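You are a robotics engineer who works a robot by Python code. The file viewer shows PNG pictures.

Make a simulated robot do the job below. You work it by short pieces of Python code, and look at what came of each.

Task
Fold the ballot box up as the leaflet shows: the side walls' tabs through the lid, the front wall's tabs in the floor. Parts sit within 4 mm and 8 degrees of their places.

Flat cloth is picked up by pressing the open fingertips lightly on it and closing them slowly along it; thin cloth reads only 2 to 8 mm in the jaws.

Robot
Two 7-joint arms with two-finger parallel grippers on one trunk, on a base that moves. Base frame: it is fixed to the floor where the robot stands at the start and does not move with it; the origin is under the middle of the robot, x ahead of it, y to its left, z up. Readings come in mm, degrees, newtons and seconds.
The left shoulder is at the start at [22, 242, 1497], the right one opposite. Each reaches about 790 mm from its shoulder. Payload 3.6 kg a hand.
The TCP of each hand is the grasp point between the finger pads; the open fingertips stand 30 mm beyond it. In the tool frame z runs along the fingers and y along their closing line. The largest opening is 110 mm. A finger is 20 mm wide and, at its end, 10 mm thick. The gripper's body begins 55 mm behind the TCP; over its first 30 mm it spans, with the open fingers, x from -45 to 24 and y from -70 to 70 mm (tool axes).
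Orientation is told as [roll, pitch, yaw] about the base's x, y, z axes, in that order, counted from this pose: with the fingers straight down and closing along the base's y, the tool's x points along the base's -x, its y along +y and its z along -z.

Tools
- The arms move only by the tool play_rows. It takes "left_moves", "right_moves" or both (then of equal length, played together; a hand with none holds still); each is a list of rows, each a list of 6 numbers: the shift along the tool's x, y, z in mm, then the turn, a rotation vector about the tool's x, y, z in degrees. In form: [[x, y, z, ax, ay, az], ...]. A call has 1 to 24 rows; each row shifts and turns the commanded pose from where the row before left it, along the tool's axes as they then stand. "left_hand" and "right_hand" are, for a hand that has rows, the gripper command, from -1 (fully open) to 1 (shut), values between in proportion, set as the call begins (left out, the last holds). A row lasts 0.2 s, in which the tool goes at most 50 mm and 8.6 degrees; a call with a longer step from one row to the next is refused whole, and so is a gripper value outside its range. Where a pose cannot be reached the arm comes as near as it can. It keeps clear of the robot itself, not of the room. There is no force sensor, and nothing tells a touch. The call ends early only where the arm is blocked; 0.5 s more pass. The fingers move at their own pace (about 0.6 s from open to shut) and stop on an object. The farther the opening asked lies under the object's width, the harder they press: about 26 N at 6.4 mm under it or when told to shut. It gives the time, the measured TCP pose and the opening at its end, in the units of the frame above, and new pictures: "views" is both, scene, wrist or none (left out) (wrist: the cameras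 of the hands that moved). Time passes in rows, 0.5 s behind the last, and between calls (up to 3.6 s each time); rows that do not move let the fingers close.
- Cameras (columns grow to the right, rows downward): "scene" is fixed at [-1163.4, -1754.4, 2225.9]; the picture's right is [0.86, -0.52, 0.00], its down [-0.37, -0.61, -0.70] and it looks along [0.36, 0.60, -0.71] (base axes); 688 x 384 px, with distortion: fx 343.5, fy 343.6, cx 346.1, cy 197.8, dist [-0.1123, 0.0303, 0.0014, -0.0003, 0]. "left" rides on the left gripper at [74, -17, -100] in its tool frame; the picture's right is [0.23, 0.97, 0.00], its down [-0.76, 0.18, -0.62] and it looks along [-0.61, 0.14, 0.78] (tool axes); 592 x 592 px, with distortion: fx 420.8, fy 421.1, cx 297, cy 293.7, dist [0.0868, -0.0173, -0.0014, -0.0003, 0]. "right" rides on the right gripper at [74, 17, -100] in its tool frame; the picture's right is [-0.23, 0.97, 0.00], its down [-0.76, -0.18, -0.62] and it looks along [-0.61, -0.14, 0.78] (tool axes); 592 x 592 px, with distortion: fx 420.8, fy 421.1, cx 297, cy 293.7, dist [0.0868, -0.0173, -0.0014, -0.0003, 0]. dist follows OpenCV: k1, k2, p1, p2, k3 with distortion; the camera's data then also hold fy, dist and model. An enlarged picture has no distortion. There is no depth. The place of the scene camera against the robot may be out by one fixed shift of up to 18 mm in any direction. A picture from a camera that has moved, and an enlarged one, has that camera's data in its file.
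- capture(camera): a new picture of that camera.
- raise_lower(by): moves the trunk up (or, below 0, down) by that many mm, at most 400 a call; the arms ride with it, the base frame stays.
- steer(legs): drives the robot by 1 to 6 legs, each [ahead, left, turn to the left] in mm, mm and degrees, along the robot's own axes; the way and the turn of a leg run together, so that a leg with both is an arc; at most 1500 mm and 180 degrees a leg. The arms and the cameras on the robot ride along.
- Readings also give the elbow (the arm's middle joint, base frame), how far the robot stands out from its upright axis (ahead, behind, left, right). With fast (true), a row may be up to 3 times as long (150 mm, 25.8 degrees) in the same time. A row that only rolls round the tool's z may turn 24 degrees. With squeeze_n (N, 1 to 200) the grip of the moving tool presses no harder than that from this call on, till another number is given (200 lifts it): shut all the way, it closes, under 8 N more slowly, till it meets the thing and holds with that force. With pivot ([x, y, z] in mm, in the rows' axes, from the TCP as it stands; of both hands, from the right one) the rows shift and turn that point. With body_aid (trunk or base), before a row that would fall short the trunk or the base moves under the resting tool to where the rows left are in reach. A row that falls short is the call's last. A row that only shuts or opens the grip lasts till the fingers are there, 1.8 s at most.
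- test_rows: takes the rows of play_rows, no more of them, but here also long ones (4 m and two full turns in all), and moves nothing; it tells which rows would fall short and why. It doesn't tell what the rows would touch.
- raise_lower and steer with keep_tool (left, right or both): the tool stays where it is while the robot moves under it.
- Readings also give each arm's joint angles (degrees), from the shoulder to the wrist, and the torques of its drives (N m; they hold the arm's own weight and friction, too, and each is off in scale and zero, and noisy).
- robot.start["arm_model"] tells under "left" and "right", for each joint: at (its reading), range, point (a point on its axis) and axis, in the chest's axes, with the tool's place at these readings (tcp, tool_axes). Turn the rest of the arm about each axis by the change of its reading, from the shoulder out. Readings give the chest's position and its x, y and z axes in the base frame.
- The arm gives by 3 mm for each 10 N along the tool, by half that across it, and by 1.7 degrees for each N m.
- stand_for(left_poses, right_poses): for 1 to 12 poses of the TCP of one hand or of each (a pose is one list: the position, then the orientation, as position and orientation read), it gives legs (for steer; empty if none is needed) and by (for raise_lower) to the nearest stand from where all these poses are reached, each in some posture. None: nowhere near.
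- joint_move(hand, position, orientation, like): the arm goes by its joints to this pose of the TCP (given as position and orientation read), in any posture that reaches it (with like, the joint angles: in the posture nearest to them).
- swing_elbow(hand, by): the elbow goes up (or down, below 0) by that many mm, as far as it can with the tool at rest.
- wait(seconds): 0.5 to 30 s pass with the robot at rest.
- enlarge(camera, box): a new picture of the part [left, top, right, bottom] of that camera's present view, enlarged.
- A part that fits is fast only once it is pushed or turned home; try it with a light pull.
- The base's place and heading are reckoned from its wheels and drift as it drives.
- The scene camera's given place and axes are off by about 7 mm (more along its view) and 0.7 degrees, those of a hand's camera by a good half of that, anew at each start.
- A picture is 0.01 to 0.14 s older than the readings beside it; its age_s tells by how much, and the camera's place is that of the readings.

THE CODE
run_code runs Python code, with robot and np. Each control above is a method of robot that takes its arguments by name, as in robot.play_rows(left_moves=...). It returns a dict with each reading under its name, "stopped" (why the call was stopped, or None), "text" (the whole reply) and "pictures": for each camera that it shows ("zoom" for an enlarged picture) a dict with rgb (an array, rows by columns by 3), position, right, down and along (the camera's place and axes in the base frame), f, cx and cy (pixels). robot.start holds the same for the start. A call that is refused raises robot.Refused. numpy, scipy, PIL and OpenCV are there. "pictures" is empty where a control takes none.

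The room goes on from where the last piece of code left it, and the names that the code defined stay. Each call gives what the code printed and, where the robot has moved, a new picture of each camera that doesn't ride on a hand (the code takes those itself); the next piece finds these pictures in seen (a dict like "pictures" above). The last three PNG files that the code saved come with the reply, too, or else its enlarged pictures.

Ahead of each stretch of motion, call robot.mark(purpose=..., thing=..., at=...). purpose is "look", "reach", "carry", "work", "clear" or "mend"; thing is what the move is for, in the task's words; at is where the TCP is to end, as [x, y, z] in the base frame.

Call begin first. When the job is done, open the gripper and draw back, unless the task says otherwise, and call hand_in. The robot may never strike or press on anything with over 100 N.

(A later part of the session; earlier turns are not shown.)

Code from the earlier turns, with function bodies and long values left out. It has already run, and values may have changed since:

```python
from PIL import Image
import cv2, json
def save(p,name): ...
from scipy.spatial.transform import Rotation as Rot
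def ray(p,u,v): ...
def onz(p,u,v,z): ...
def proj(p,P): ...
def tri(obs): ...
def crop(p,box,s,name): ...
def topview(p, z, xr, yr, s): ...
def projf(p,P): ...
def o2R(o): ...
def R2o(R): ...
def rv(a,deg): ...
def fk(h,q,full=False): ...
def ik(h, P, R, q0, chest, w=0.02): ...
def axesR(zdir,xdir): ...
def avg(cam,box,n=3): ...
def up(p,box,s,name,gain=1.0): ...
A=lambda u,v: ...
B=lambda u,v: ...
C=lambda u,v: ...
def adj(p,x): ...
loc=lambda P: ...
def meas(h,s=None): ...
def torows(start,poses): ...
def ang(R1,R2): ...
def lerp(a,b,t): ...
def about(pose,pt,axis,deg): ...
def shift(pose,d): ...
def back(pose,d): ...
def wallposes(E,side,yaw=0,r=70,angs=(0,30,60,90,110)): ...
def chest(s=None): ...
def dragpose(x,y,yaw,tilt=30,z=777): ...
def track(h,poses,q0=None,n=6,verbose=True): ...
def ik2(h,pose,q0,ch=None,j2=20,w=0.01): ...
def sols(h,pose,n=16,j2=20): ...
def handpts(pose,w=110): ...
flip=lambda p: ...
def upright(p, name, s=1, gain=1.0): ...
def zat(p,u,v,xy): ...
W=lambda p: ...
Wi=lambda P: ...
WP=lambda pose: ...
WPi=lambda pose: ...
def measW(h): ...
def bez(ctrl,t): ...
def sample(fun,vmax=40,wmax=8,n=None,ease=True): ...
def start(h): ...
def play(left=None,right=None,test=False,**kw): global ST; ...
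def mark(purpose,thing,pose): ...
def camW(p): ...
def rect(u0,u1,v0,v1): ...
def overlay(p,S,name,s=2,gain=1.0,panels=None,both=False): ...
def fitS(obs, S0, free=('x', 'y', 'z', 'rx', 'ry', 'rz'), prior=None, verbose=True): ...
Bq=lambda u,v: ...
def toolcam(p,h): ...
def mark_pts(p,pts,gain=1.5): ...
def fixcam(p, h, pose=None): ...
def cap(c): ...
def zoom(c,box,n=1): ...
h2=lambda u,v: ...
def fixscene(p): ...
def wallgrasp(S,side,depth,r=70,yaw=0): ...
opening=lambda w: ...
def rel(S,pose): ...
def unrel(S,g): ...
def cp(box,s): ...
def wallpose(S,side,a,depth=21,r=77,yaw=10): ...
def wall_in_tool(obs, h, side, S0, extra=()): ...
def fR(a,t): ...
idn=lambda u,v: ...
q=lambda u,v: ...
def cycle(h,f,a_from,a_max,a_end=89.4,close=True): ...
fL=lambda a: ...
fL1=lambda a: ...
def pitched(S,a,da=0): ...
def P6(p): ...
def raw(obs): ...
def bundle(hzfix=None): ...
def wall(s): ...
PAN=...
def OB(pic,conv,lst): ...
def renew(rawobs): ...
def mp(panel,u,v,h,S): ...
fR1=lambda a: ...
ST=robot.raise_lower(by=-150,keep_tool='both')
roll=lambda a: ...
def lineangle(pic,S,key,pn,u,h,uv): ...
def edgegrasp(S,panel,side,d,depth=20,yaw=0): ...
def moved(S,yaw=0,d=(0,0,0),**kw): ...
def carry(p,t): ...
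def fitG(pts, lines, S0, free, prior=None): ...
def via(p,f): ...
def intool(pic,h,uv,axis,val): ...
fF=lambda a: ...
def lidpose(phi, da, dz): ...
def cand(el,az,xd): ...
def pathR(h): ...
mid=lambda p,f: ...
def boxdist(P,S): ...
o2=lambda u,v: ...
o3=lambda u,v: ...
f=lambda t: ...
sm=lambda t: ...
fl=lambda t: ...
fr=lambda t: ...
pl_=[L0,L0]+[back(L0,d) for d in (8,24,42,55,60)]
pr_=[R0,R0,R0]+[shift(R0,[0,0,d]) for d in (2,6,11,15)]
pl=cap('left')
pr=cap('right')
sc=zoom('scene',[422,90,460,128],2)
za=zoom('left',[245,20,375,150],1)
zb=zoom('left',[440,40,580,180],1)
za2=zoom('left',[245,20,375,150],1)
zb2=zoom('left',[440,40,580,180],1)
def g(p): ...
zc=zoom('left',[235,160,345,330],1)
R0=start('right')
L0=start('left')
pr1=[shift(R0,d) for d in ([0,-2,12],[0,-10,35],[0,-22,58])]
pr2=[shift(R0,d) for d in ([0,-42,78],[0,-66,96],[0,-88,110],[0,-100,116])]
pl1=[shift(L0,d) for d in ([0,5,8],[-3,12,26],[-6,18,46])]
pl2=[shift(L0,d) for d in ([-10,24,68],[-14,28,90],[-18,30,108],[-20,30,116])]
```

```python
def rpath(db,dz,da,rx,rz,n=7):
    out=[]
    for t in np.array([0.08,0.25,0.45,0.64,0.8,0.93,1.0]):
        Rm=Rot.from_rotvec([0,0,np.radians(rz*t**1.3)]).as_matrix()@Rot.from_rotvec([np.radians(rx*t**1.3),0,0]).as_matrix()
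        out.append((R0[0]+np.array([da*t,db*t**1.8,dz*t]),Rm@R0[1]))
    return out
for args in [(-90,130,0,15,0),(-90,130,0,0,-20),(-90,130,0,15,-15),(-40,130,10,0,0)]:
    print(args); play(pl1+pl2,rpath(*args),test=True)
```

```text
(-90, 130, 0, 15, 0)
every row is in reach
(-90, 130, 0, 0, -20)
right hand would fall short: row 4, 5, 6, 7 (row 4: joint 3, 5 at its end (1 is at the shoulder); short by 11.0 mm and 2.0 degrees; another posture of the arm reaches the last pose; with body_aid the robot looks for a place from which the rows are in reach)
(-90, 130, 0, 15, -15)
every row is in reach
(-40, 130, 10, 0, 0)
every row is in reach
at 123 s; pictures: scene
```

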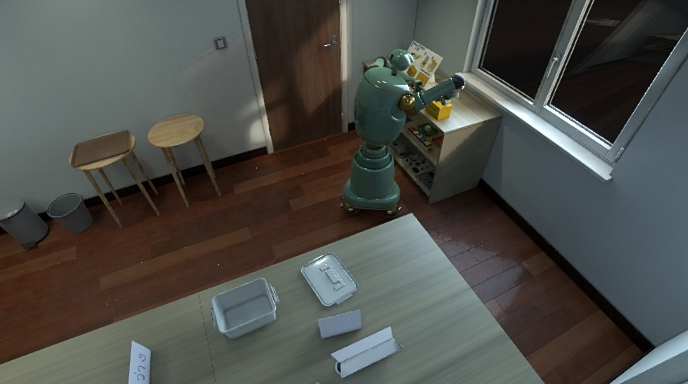

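```python
rp=rpath(-90,130,0,15,0); lp=pl1+pl2
mark('clear','ballot box',rp[-1])
play(lp[:3],rp[:3],left_hand=-1)
if not ST['stopped']:
    play(lp[3:],rp[3:],left_hand=-1,right_hand=-1)
pl=cap('left'); pr=cap('right')
Image.fromarray(np.clip(pl['rgb']*1.3,0,255).astype(np.uint8)).resize((1184,1184),Image.BICUBIC).save('l.png')
Image.fromarray(pr['rgb']).resize((1184,1184),Image.BICUBIC).save('r.png')
sc=zoom('scene',[422,90,460,128],2)
up(sc,(150,0,550,382),3,'s.png',1.3)
```

```text
left at [ 52.2 186.5 938.1] err [-1.4 -0.8 -1.6] [-0.   0.2  0.1] w 109.5 q [98.6, 61.9, -111.5, 95.6, -149.3, -68.5, -11.9] tq [12.19, 0.1, 5.06, 0.54, 0.78, -0.4, 0.01]
right at [ 49.1 -54.9 994. ] err [-1.9  0.5  3. ] [-0.5  0.1 -0.4] w 0.0 q [148.1, 27.0, -147.0, 108.8, -150.2, -36.7, -1.6] tq [13.55, -1.71, 5.62, -3.78, 0.43, -0.1, 0.04]
left at [  35.9  197.6 1009.3] err [-3.7 -1.7 -0.4] [-0.1  0.2  0.1] w 109.5 q [109.6, 68.8, -112.3, 103.8, -152.2, -66.3, -2.6] tq [11.87, -0.66, 5.14, 0.55, 0.82, -0.22, 0.0]
right at [  49.4 -124.  1063.9] err [-1.6 -0.1  1.4] [-0.4 -0.1 -0.2] w 110.0 q [153.7, 43.0, -146.6, 107.5, -152.8, -51.8, 6.9] tq [12.26, -4.54, 6.5, -3.52, 0.68, 0.09, 0.01]
at 125 s; pictures: scene, l.png, r.png, s.png
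```

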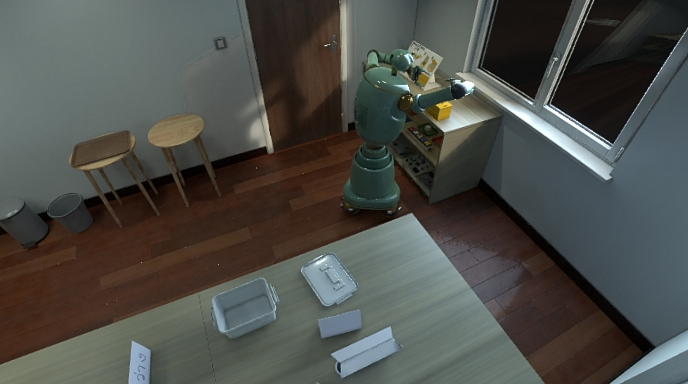

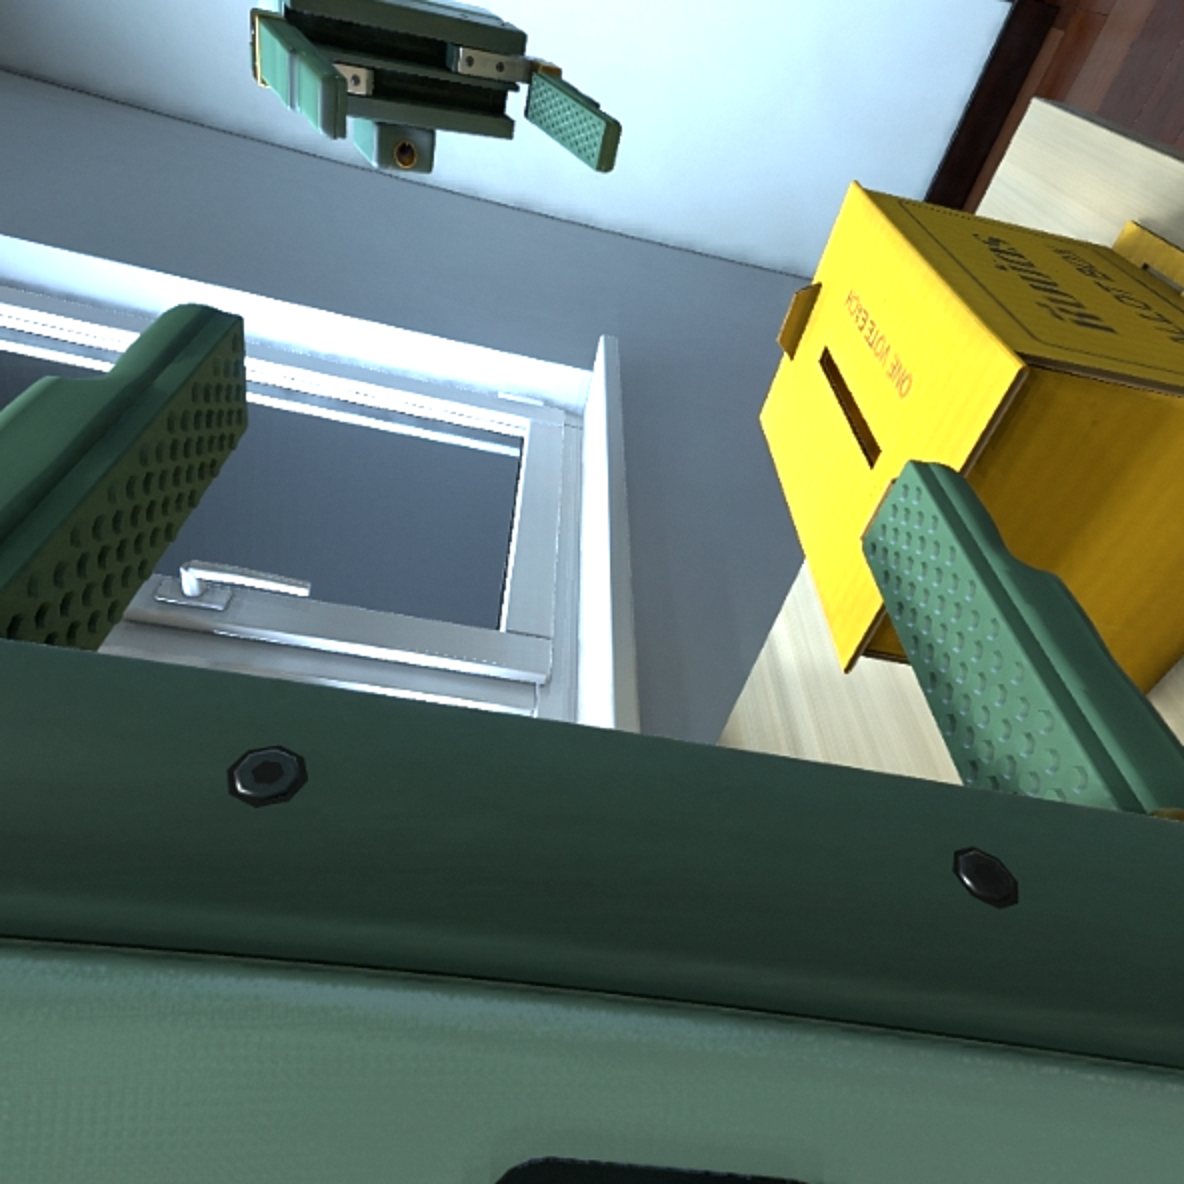

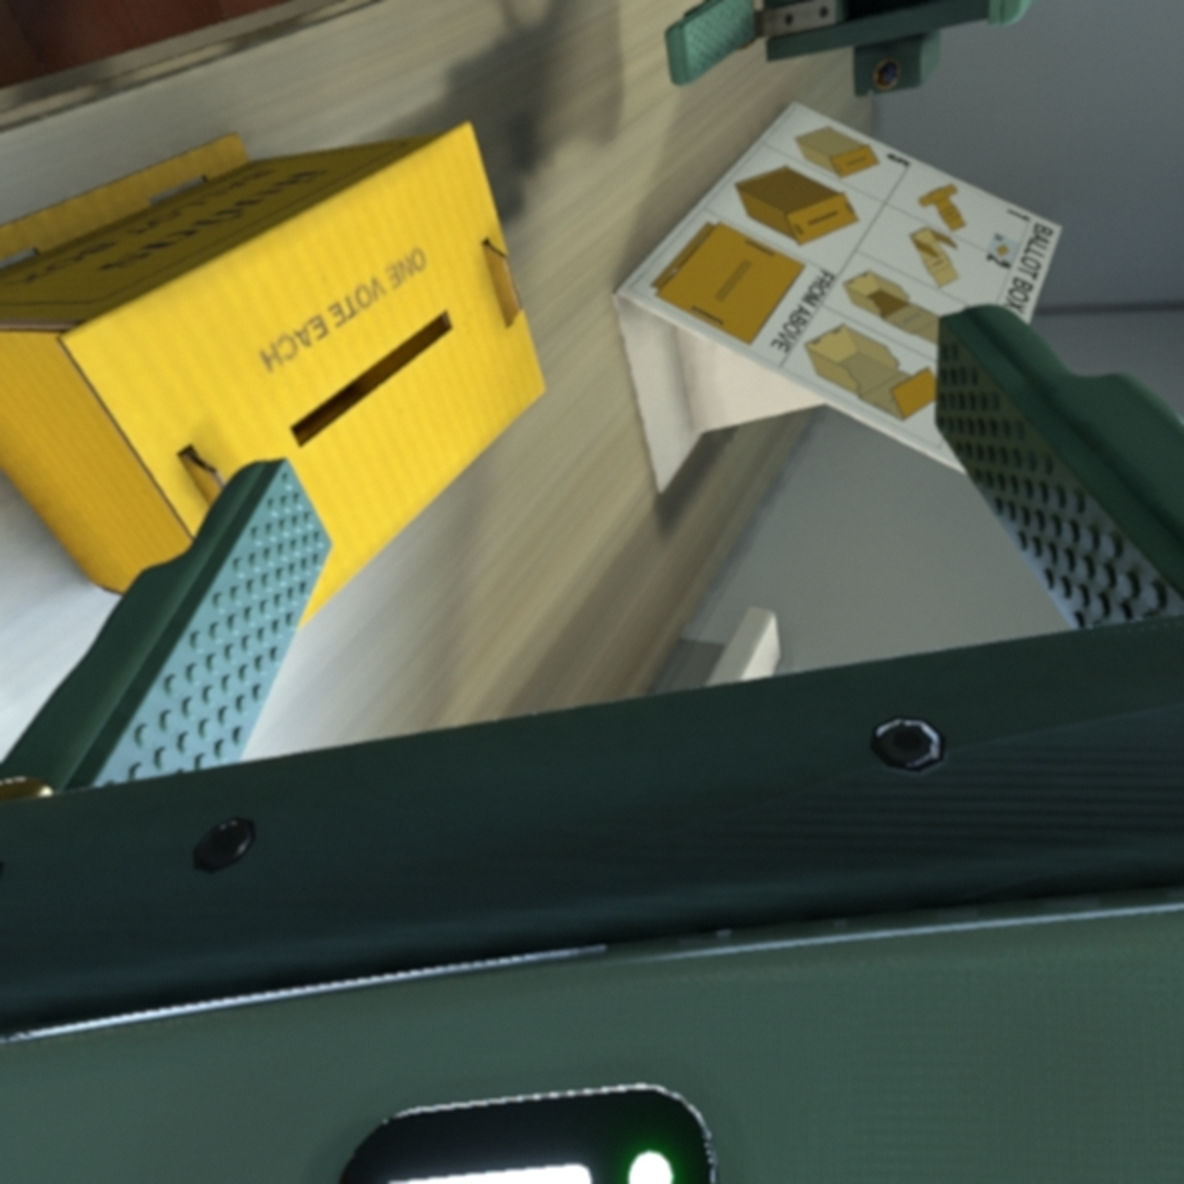

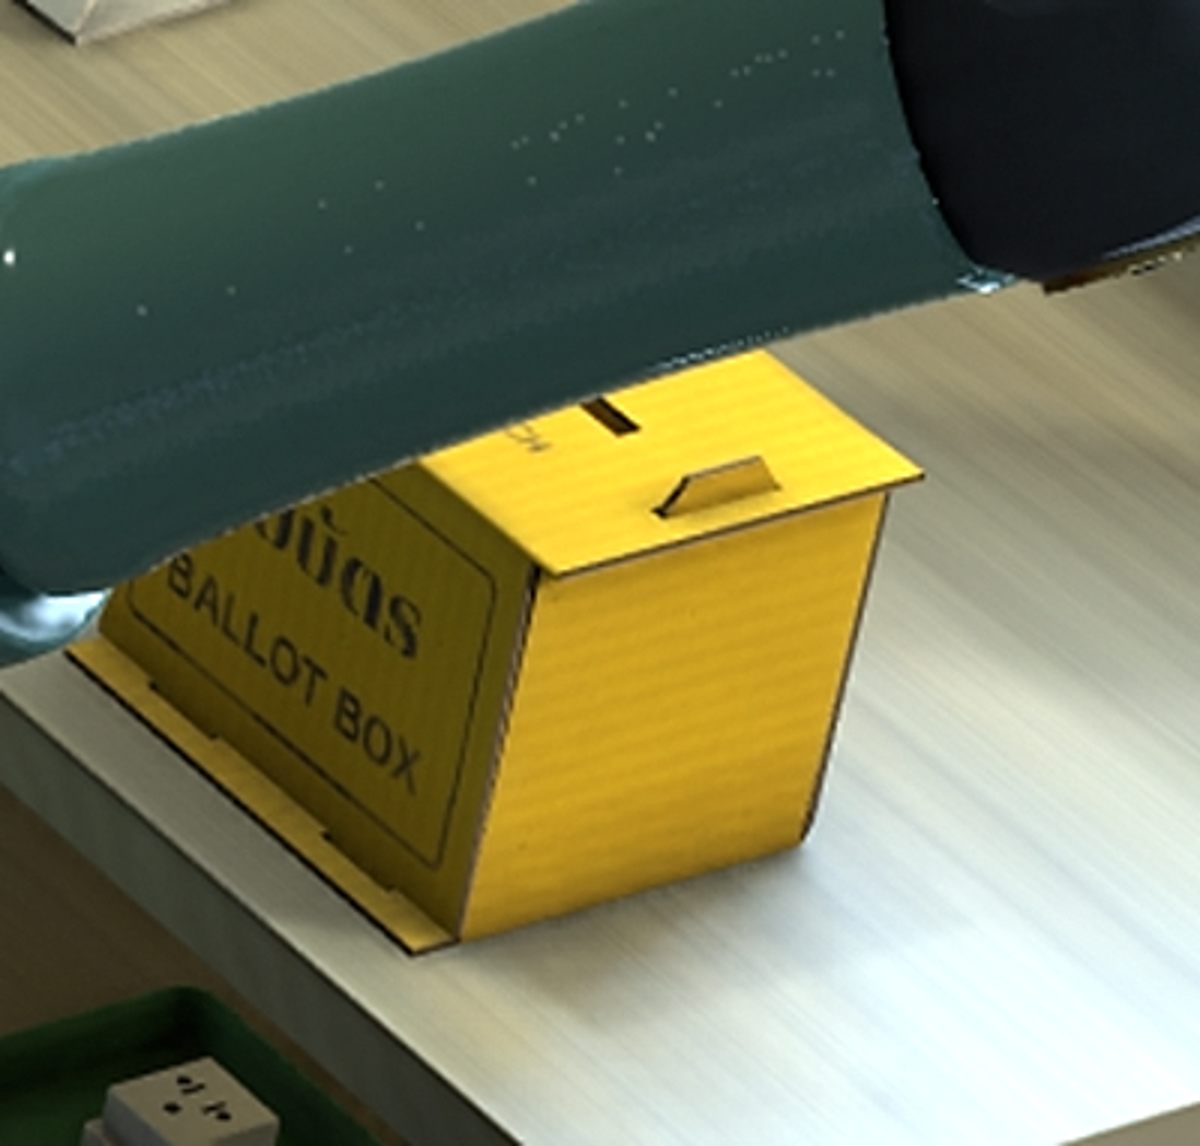

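```python
from scipy.optimize import least_squares
# pose of an ideal closed box (all folds 90 deg) from a few corners, then overlay
def Sof(x): return dict(pos=np.array([x[0],x[1],781.5]),R=Rot.from_rotvec([0,0,np.radians(x[2])]).as_matrix(),L=90,Rr=90,back=90,lid=90,front=90)
S=Sof([143.5,-2.5,0])
print({k:len(v) for k,v in PAN.items()})
overlay(pr,S,'r.png',2,1.0,both=True)
overlay(pl,S,'l.png',2,1.2,both=True)
z=zoom('right',[305,45,455,195],1)
Image.fromarray(np.clip(z['rgb']*1.3,0,255).astype(np.uint8)).rotate(110,expand=True,resample=Image.BICUBIC).save('a.png')
```

```text
{'floor': 3, 'L': 1, 'R': 1, 'back': 1, 'lid': 4, 'front': 1}
at 125 s; pictures: r.png, l.png, a.png
```

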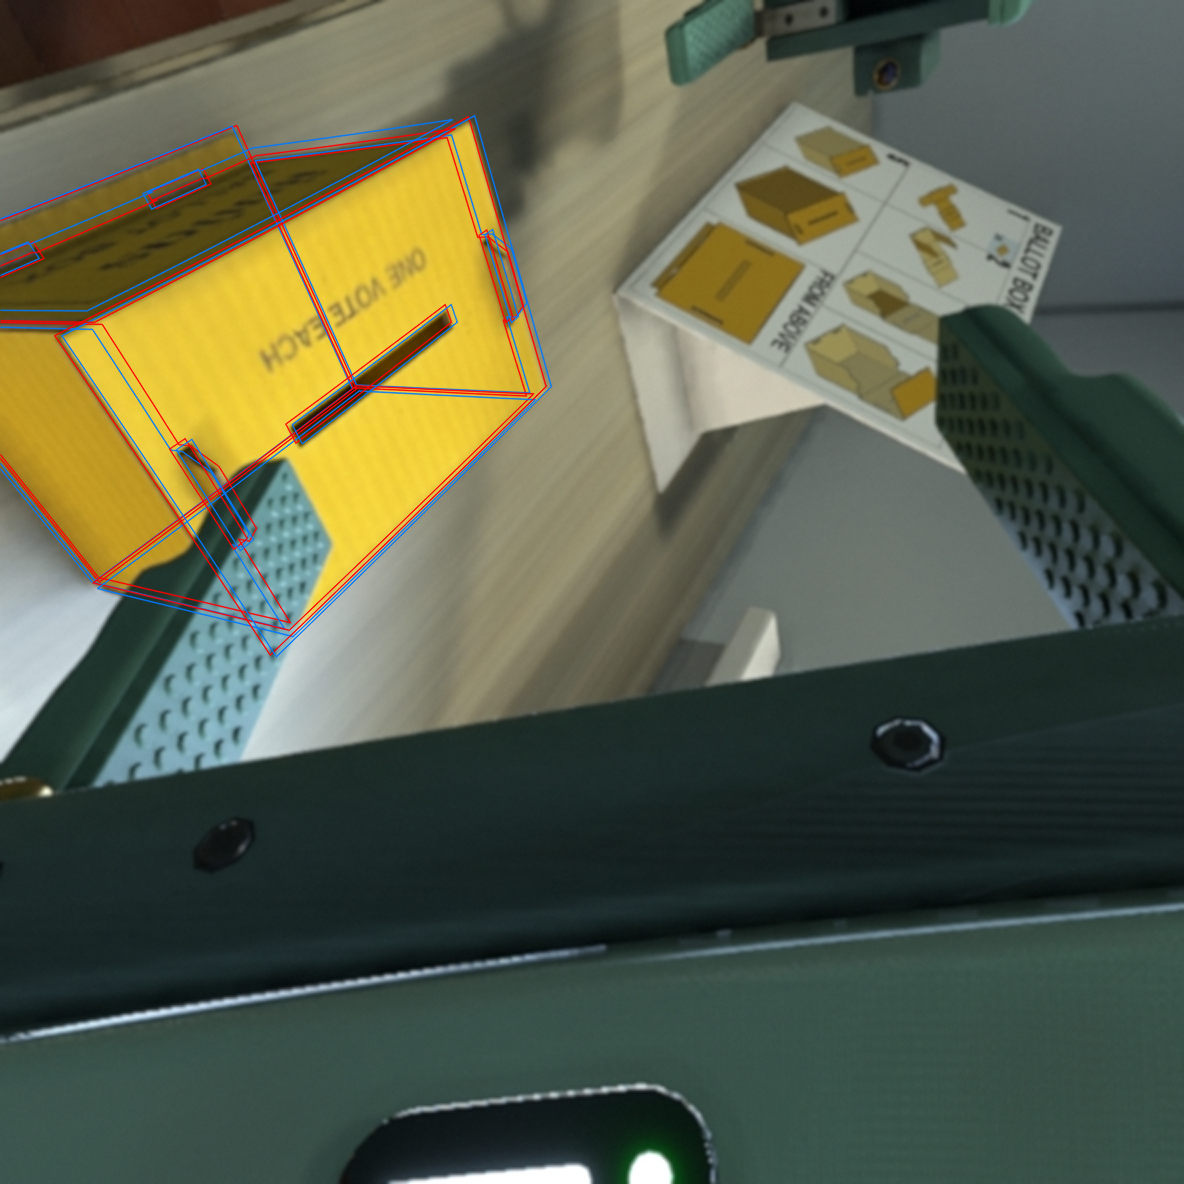

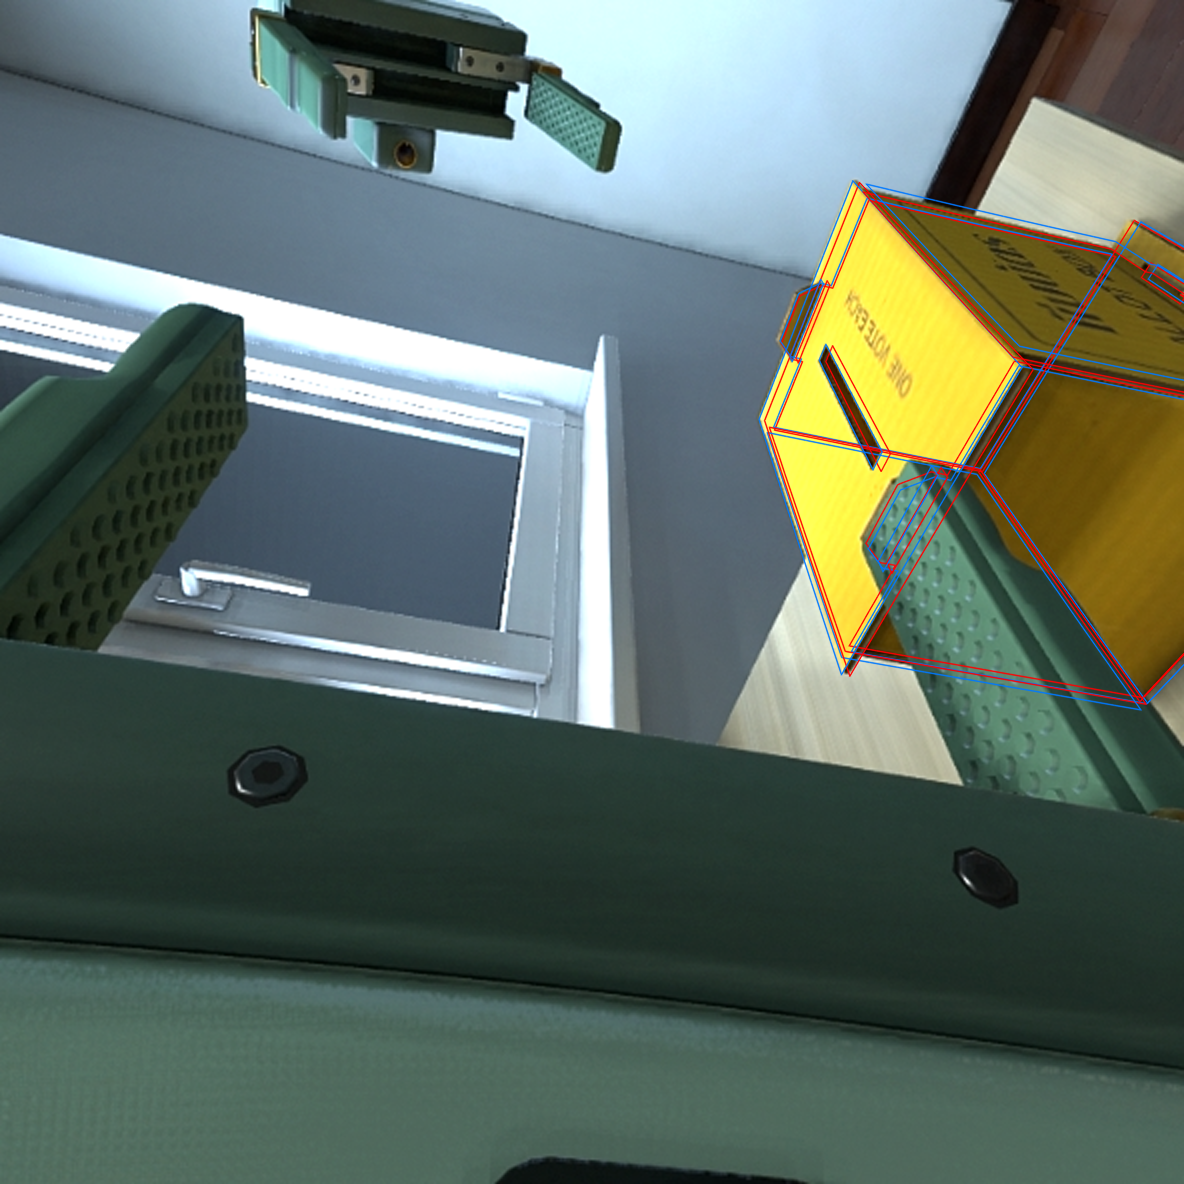

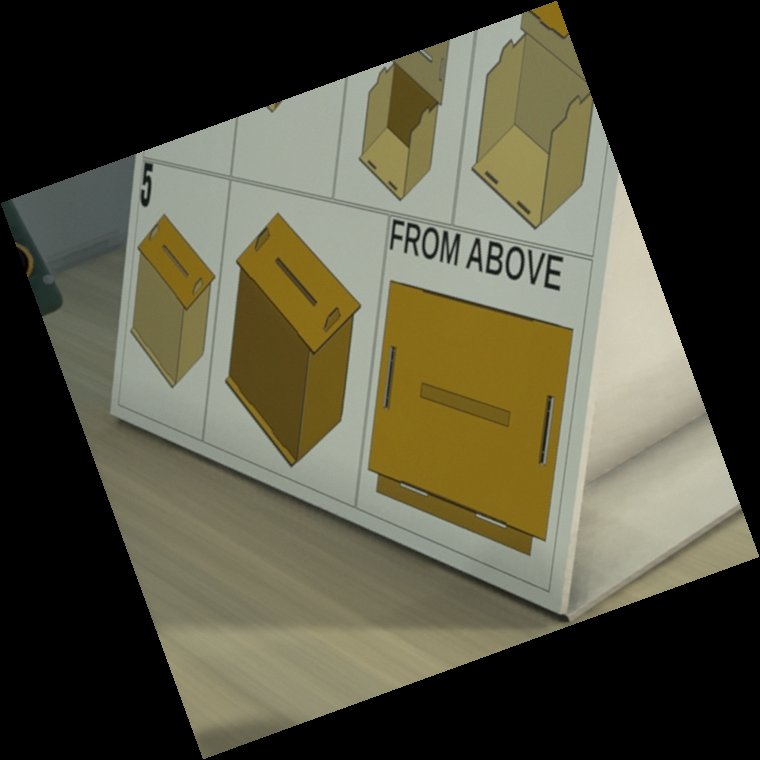

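Request:
hand_in()

```text
Handed in.
```

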